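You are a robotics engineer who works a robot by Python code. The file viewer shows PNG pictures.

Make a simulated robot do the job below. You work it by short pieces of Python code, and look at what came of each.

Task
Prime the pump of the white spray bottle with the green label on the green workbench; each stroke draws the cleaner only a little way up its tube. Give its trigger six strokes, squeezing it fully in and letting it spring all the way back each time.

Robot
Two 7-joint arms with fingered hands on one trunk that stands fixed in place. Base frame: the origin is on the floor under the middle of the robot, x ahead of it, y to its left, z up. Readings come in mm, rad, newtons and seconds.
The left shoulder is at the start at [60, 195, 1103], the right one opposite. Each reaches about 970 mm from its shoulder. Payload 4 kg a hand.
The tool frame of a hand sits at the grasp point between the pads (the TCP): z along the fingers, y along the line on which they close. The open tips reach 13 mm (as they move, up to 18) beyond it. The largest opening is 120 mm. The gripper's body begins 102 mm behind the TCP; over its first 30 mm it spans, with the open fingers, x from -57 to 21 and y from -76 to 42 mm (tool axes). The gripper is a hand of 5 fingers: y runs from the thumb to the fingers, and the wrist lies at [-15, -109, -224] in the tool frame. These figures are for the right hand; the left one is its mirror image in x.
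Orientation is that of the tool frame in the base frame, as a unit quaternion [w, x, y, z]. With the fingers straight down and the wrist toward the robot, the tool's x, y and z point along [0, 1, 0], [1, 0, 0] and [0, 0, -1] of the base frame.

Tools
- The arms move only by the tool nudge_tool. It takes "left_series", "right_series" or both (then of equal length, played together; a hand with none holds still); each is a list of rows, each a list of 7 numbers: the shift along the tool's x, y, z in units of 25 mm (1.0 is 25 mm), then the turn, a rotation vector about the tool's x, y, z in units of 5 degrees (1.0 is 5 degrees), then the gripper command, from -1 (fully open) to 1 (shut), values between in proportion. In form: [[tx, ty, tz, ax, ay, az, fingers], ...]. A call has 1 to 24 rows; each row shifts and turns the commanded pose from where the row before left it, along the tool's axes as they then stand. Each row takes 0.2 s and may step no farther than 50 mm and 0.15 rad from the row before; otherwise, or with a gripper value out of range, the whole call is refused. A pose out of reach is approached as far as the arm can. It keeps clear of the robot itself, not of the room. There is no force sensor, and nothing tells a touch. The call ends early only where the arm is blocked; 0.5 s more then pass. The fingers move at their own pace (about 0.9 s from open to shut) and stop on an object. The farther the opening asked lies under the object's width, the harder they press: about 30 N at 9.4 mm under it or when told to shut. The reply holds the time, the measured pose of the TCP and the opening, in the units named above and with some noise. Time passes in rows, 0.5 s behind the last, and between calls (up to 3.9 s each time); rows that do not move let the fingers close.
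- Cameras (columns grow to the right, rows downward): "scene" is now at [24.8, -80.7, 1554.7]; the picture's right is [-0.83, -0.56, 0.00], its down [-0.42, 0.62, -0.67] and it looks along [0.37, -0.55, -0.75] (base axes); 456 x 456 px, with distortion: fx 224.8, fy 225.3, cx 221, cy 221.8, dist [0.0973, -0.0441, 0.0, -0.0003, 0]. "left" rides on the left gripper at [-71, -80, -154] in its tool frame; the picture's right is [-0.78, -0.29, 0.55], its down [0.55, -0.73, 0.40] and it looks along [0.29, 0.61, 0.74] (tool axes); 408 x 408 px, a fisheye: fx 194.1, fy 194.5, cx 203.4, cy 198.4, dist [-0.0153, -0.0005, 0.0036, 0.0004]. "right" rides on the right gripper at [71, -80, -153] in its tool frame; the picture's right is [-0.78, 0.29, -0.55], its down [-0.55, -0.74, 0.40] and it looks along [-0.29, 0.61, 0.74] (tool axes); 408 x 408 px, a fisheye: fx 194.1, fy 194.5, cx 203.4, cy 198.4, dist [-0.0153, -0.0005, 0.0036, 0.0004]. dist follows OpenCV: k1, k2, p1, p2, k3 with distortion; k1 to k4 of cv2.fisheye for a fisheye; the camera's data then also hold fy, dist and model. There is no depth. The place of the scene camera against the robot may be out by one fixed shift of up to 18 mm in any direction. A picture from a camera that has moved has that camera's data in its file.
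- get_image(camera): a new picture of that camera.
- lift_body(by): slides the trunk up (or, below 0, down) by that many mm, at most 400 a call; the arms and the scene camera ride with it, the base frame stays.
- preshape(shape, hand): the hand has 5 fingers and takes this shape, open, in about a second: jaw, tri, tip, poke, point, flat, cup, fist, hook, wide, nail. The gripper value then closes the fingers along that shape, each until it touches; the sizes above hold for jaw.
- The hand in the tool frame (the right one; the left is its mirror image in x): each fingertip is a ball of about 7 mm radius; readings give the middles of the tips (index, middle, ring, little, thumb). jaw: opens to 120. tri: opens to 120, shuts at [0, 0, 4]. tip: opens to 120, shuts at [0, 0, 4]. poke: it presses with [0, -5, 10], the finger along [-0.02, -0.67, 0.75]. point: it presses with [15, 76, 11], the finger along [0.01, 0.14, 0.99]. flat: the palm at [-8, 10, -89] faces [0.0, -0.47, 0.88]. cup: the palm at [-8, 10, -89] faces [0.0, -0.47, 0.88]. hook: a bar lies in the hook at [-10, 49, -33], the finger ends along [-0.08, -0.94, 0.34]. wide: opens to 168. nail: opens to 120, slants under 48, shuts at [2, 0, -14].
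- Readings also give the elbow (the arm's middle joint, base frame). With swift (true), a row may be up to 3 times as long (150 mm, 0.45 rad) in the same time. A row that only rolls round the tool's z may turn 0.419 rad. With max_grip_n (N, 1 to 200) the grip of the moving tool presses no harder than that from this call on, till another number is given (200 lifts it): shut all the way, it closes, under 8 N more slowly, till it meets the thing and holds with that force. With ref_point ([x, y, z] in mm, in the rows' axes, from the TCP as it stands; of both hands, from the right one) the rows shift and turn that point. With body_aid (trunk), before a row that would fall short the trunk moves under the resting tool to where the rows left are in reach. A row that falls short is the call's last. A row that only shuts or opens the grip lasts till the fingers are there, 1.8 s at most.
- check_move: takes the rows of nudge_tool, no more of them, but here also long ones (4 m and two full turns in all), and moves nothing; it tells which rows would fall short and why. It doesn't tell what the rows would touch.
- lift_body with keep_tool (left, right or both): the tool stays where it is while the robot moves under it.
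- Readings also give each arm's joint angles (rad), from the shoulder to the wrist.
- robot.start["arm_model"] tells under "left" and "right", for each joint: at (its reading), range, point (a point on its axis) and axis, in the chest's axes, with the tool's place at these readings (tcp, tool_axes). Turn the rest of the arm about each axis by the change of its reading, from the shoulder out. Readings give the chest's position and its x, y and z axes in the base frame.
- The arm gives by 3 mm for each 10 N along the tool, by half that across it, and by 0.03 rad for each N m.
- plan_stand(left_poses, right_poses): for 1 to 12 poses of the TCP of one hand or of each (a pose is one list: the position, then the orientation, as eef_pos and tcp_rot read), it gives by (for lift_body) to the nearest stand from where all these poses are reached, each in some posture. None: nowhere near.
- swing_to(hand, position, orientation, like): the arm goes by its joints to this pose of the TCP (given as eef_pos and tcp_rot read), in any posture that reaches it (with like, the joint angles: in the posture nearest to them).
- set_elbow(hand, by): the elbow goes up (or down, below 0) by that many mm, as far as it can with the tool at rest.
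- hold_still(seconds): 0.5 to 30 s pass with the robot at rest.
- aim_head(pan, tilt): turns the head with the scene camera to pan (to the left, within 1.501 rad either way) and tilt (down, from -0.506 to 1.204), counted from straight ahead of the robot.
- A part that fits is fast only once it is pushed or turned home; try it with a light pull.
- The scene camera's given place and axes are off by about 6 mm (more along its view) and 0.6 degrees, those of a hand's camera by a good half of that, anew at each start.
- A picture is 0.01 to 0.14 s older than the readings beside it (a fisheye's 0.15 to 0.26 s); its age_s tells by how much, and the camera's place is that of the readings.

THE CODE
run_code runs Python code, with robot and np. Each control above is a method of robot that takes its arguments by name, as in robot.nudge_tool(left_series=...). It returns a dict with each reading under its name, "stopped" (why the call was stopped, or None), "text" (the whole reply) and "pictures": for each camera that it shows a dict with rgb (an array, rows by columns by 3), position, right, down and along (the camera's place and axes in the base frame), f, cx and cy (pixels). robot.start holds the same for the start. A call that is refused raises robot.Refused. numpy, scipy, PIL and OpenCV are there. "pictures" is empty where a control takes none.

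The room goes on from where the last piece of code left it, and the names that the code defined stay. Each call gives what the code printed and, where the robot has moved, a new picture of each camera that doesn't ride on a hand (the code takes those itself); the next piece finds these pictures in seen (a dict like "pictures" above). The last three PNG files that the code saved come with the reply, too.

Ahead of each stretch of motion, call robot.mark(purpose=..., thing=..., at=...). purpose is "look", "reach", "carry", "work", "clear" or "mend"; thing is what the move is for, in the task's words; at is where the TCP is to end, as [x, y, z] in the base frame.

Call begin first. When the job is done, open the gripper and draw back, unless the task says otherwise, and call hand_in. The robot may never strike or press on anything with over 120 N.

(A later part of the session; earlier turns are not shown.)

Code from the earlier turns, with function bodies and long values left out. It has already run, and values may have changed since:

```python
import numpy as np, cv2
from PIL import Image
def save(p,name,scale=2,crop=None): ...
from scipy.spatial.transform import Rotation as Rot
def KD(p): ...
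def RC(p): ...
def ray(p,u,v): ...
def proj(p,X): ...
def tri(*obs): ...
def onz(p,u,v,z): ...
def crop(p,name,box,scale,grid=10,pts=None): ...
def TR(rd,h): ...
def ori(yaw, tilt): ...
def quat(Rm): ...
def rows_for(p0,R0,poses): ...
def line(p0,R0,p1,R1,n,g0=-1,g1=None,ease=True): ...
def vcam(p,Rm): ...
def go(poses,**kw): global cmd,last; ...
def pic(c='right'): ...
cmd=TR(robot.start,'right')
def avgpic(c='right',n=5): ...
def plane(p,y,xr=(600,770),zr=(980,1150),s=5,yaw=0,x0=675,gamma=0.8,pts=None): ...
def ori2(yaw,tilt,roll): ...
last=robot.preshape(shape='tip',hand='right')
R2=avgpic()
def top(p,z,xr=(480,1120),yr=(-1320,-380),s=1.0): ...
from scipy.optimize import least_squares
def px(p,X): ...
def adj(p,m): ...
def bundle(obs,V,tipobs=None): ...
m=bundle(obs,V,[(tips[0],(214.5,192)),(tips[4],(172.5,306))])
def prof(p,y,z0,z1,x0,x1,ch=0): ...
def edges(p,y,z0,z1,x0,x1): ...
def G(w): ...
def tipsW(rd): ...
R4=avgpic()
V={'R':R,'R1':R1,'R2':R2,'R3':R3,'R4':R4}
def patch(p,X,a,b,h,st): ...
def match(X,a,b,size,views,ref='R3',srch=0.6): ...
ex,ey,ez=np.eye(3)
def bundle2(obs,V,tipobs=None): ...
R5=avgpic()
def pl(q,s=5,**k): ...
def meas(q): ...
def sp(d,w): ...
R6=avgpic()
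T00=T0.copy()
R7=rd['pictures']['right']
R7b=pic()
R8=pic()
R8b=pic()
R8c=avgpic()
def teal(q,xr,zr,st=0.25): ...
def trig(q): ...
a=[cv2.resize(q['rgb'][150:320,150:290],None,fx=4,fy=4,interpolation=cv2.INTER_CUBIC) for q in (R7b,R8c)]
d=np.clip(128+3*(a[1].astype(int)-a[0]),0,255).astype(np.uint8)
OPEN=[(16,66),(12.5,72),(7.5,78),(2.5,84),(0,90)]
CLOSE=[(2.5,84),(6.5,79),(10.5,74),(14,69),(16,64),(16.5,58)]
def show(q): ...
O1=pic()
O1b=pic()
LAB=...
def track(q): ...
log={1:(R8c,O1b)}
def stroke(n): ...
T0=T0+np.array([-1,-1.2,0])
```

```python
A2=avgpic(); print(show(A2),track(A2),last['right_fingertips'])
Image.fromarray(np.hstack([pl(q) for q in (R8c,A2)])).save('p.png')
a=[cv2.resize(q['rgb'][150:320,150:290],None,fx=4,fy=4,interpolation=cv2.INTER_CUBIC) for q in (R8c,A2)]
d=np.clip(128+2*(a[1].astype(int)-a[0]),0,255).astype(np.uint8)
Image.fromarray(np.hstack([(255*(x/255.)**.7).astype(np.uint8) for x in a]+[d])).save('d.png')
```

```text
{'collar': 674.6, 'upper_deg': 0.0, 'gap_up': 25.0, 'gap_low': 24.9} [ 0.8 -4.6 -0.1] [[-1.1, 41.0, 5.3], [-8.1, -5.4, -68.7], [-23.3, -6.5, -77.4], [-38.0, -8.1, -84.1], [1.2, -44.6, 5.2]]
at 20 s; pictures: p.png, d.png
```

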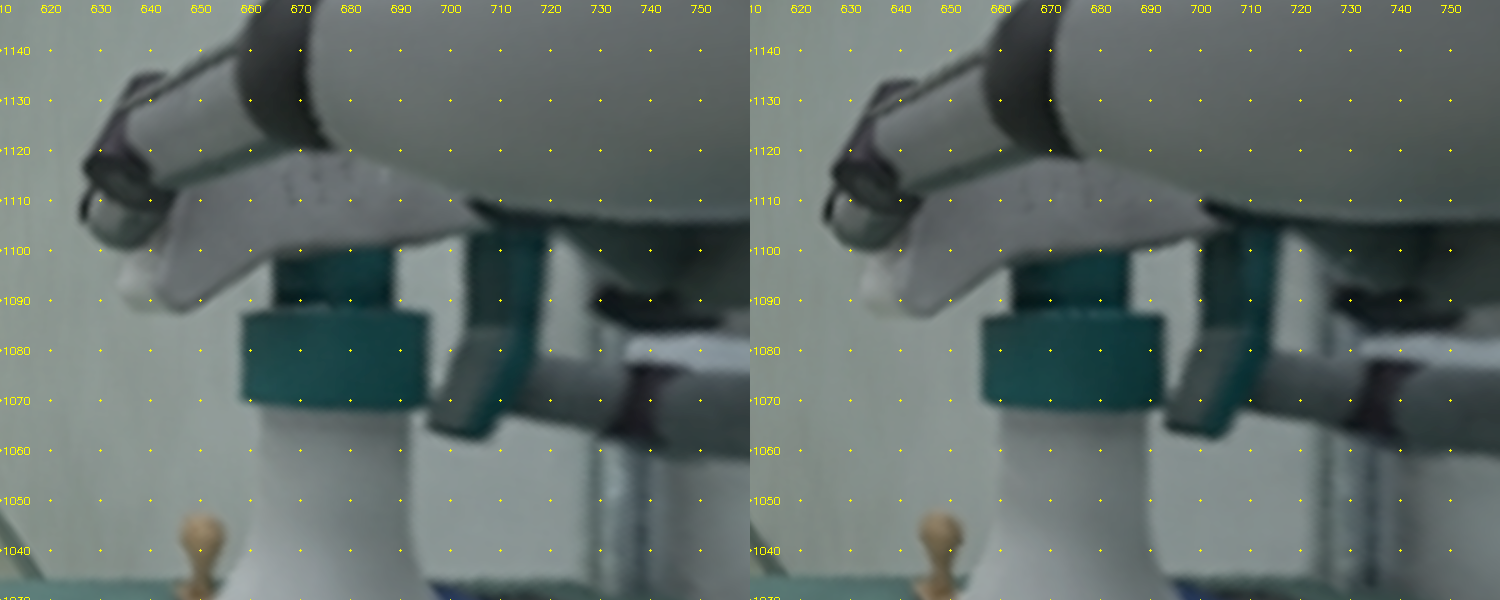

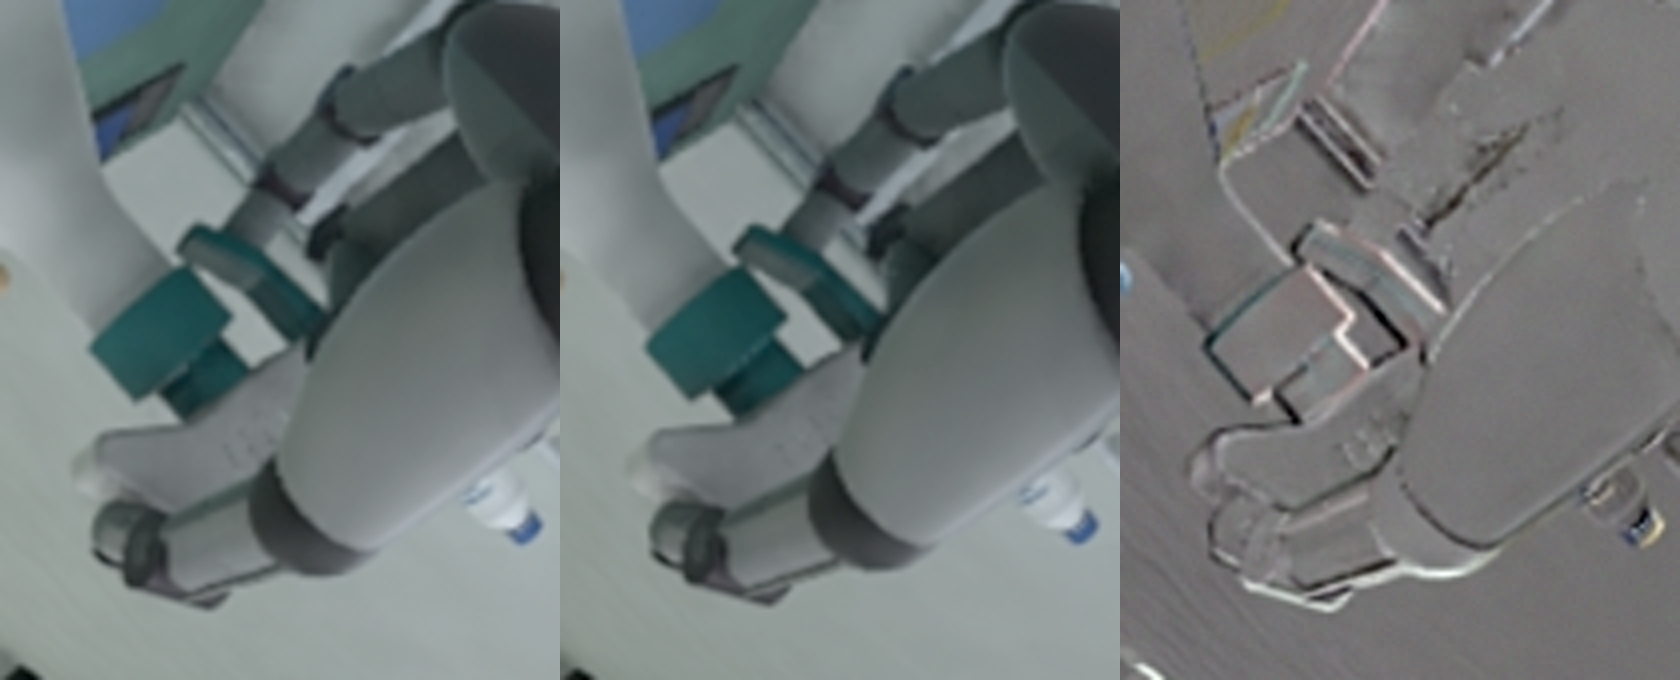

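```python
go([sp(*a) for a in OPEN]); B=pic(); log[2]=(A2,B)
print(2,'out',last['right_opening'],show(B),track(B),tipsW(last)[1].round(1).tolist())
Image.fromarray(np.hstack([pl(q) for q in (O1b,B)])).save('p.png')
```

```text
stopped None t 22.0 pos [ 683.5 -677.9 1089.2] err [-1.1  0.6  0.1] roterr [-0.07  0.11  0.15] open 87.7
2 out 87.7 {'collar': 676.2, 'upper_deg': -20.6, 'gap_up': 29.5, 'gap_low': 33.2} [ 0.8 -4.  -0.4] [[731.9, -681.4, 1071.8], [633.7, -681.1, 1106.7]]
at 22 s; pictures: scene, p.png
```

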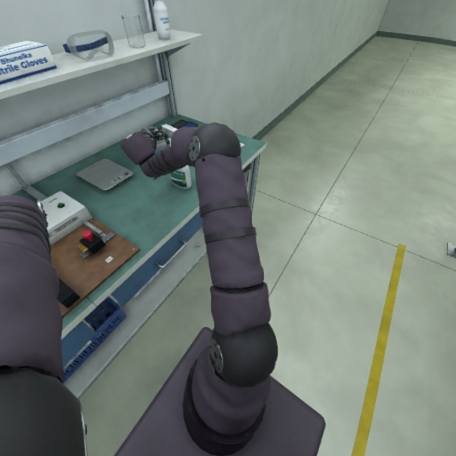

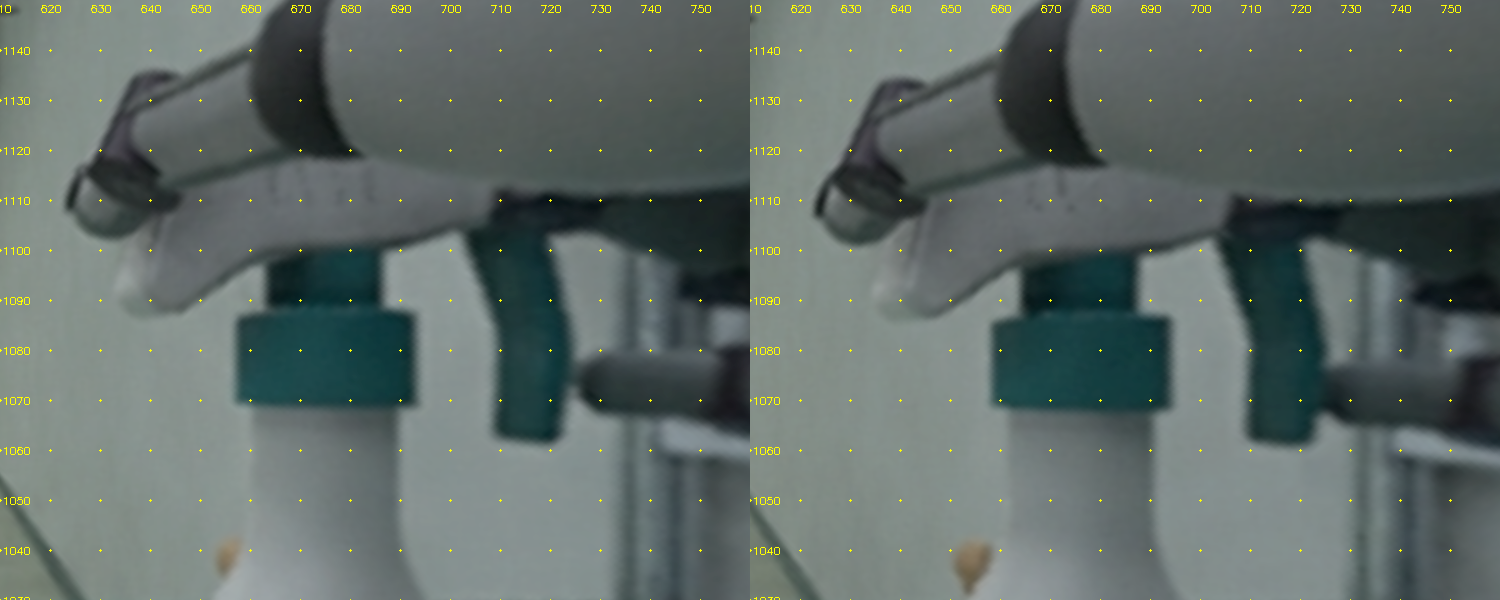

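```python
OPEN=[(16,66),(12.5,72),(7.5,78),(2.5,85),(0,92)]
def stroke(n,B0):
    global T0
    dx,dy,yw=track(B0); T0=T00+np.array([3.5+dx,dy+0.3,0])
    go([sp(*a) for a in CLOSE]); w=last['right_opening']
    A=pic(); s=show(A); print(n,'in ',w,s,track(A),tipsW(last)[1].round(1).tolist())
    if last['stopped'] or not 65<w<73.5 or abs(s['upper_deg'])>2.5 or s['gap_up']>26.2:
        log[n]=(A,None); print('check this one'); return False
    go([sp(*a) for a in OPEN]); B=pic(); s=show(B); print(n,'out',last['right_opening'],s,track(B)); log[n]=(A,B)
    return s['upper_deg']<-17.5 and s['gap_up']>28.5 and not last['stopped']
ims=[]
for n in (3,4):
    ok=stroke(n,log[n-1][1]); ims+=[pl(q,s=4) for q in log[n] if q]
    if not ok: break
while len(ims)<4: ims.append(ims[0]*0)
Image.fromarray(np.vstack([np.hstack(ims[:2]),np.hstack(ims[2:])])).save('p.png')
```

```text
stopped None t 23.8 pos [ 676.1 -678.9 1089.5] err [-0.7  2.1  1. ] roterr [ 0.06 -0.11  0.33] open 69.4
3 in  69.4 {'collar': 676.3, 'upper_deg': 1.4, 'gap_up': 24.7, 'gap_low': 22.9} [ 1.9 -4.2 -0.3] [[713.9, -682.3, 1071.2], [636.4, -683.8, 1106.2]]
stopped None t 25.8 pos [ 686.1 -680.3 1090.5] err [0.2 0.7 1.4] roterr [-0.26  0.3   0.03] open 93.7
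3 out 93.7 {'collar': 676.8, 'upper_deg': -20.6, 'gap_up': 28.9, 'gap_low': 32.9} [ 1.6 -4.  -0.9]
stopped None t 27.4 pos [ 676.9 -681.8 1089. ] err [-0.7 -0.8  0.5] roterr [-0.09  0.16  0.15] open 72.8
4 in  72.8 {'collar': 676.1, 'upper_deg': 0.5, 'gap_up': 24.9, 'gap_low': 23.0} [ 0.6 -3.9 -0.2] [[713.7, -686.6, 1069.6], [636.9, -686.7, 1105.9]]
stopped None t 29.5 pos [ 685.8 -680.6 1090.2] err [-0.9  0.4  1.1] roterr [-0.11  0.12 -0.07] open 92.9
4 out 92.9 {'collar': 675.5, 'upper_deg': -18.9, 'gap_up': 28.4, 'gap_low': 32.9} [-0.2 -4.  -1.1]
at 30 s; pictures: scene, p.png
```

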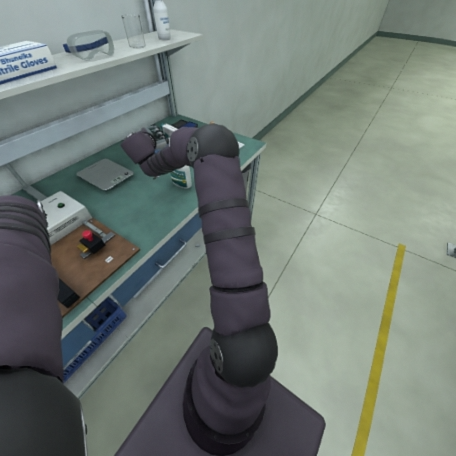

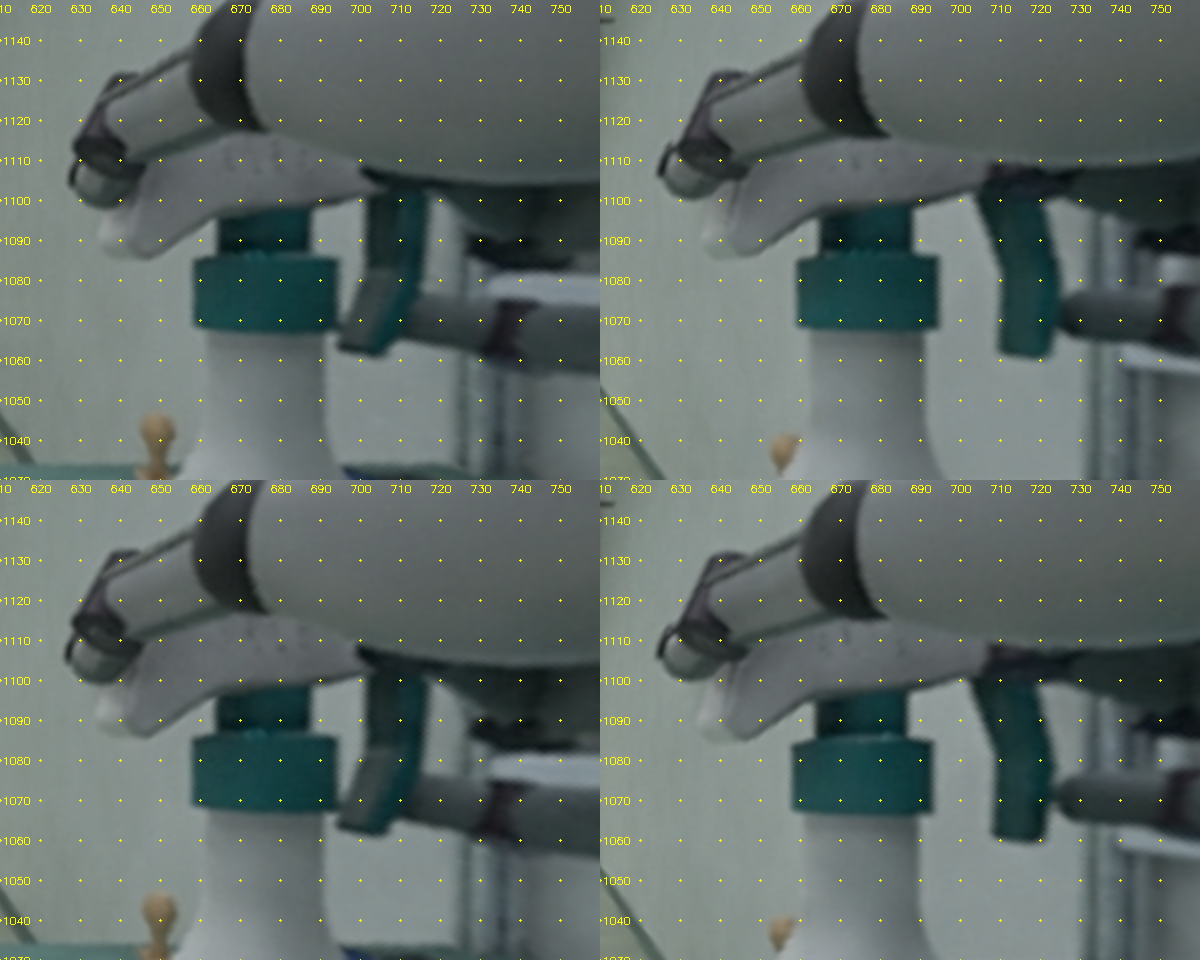

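```python
def stroke(n,B0):
    global T0
    dx,dy,yw=track(B0); T0=T00+np.array([3.5+dx,dy+0.3,0])
    go([sp(*a) for a in CLOSE]); w=last['right_opening']
    A=pic(); s=show(A); print(n,'in ',w,s,track(A),tipsW(last)[1].round(1).tolist())
    if last['stopped'] or not 65<w<74.5 or abs(s['upper_deg'])>2.5 or s['gap_up']>26.2:
        log[n]=(A,None); print('check this one'); return False
    go([sp(*a) for a in OPEN]); B=pic(); s=show(B); print(n,'out',last['right_opening'],s,track(B)); log[n]=(A,B)
    return s['upper_deg']<-17.5 and s['gap_low']>32 and not last['stopped']
ims=[]
for n in (5,6):
    ok=stroke(n,log[n-1][1]); ims+=[pl(q,s=4) for q in log[n] if q]
    if not ok: break
while len(ims)<4: ims.append(ims[0]*0)
Image.fromarray(np.vstack([np.hstack(ims[:2]),np.hstack(ims[2:])])).save('p.png')
```

```text
stopped None t 31.1 pos [ 676.5 -679.7 1090.6] err [0.7 1.3 2.1] roterr [-0.04 -0.55 -0.05] open 73.5
5 in  73.5 {'collar': 675.3, 'upper_deg': 1.0, 'gap_up': 24.3, 'gap_low': 22.1} [ 2.7 -7.6 -0.7] [[713.3, -684.8, 1072.8], [635.8, -685.0, 1107.9]]
stopped None t 32.7 pos [ 684.9 -680.  1089.8] err [-0.   1.   0.7] roterr [-0.16  0.05 -0.01] open 92.7
5 out 92.7 {'collar': 677.1, 'upper_deg': -19.3, 'gap_up': 28.4, 'gap_low': 32.3} [ 3.1 -5.9 -1.4]
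stopped None t 34.8 pos [ 679.1 -682.5 1089.9] err [0.  0.4 1.4] roterr [-0.18 -0.37  0.06] open 70.8
6 in  70.8 {'collar': 675.7, 'upper_deg': 0.0, 'gap_up': 23.9, 'gap_low': 23.3} [ 2.9 -7.8 -0.9] [[715.5, -687.1, 1070.7], [638.3, -686.0, 1106.8]]
stopped None t 36.7 pos [ 685.8 -683.  1088.1] err [-2.4 -0.1 -1. ] roterr [-0.11  0.12 -0.07] open 92.9
6 out 92.9 {'collar': 676.0, 'upper_deg': -19.7, 'gap_up': 28.4, 'gap_low': 31.8} [ 3.1 -9.2 -1.3]
at 37 s; pictures: scene, p.png
```

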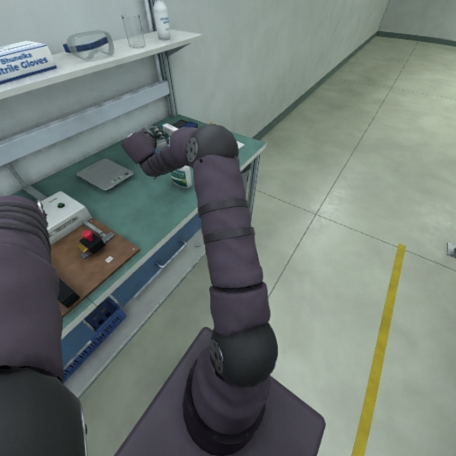

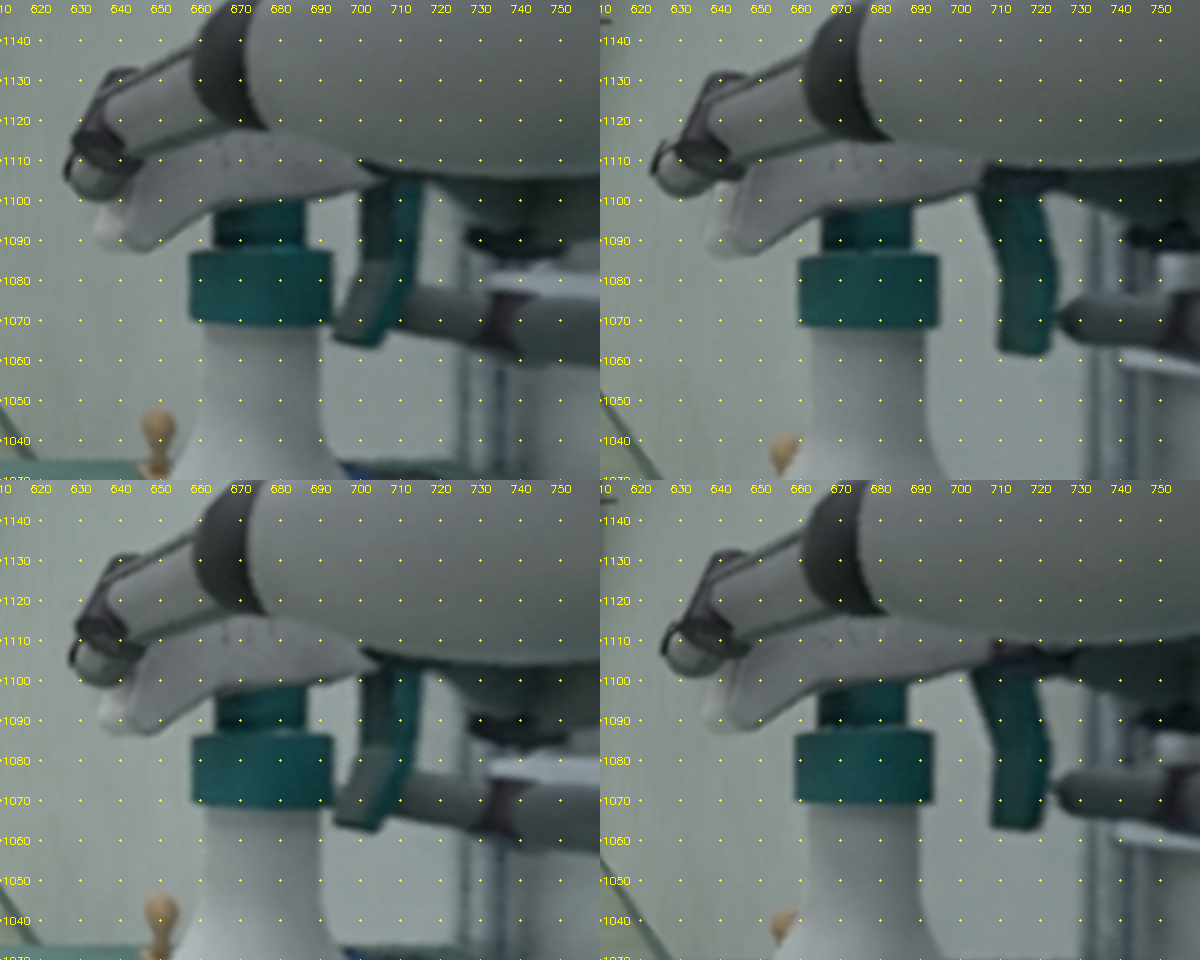

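```python
p0,R0=cmd; z=R0[:,2]
end=p0-140*z
robot.mark(purpose='clear',thing='white spray bottle',at=end.round().tolist())
go([(p0-d*z,R0,G(w)) for d,w in [(3,108),(14,120),(36,120),(66,120),(98,120),(125,120),(140,120)]])
E=avgpic(); SE=pic('scene')
print(show(E),track(E))
save(E,'r.png',2)
Image.fromarray(np.hstack([plane(adj(R2,m),-680,xr=(600,760),zr=(840,1150),s=3),plane(adj(E,m),-688,xr=(600,760),zr=(840,1150),s=3)])).save('p.png')
```

```text
stopped None t 38.6 pos [ 698.3 -545.9 1112.6] err [ 1.8 -0.9  0.7] roterr [-0.15  0.19 -0.  ] open 119.3
{'collar': 677.8, 'upper_deg': -18.0, 'gap_up': 32.4, 'gap_low': 35.6} [ 3.1 -9.2 -1.4]
at 39 s; pictures: scene, r.png, p.png
```

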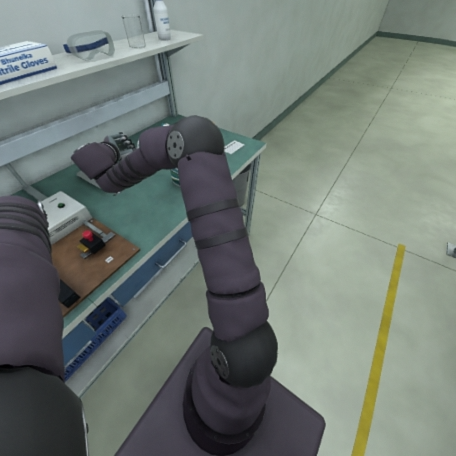

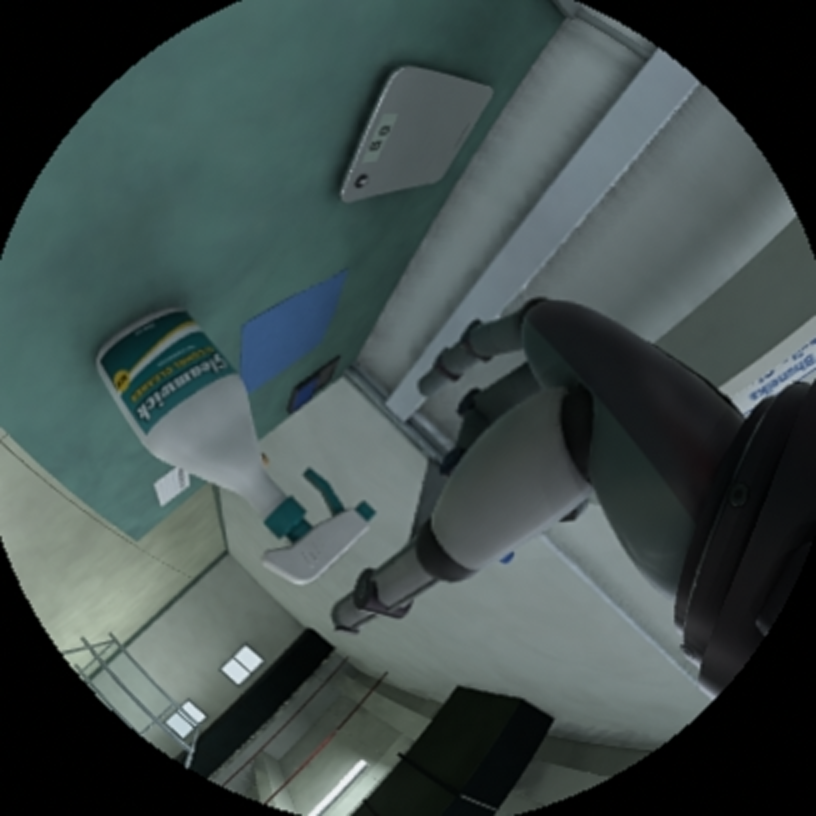

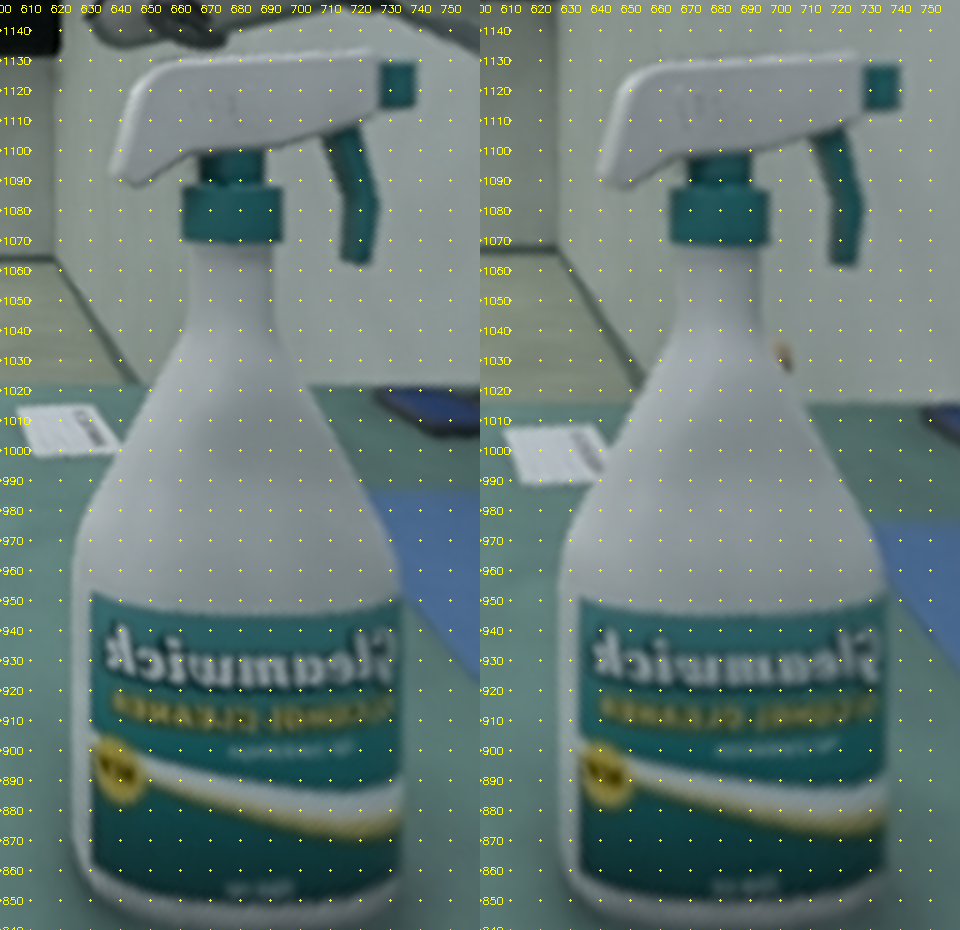

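Request:
hand_in()

```text
Handed in.
```

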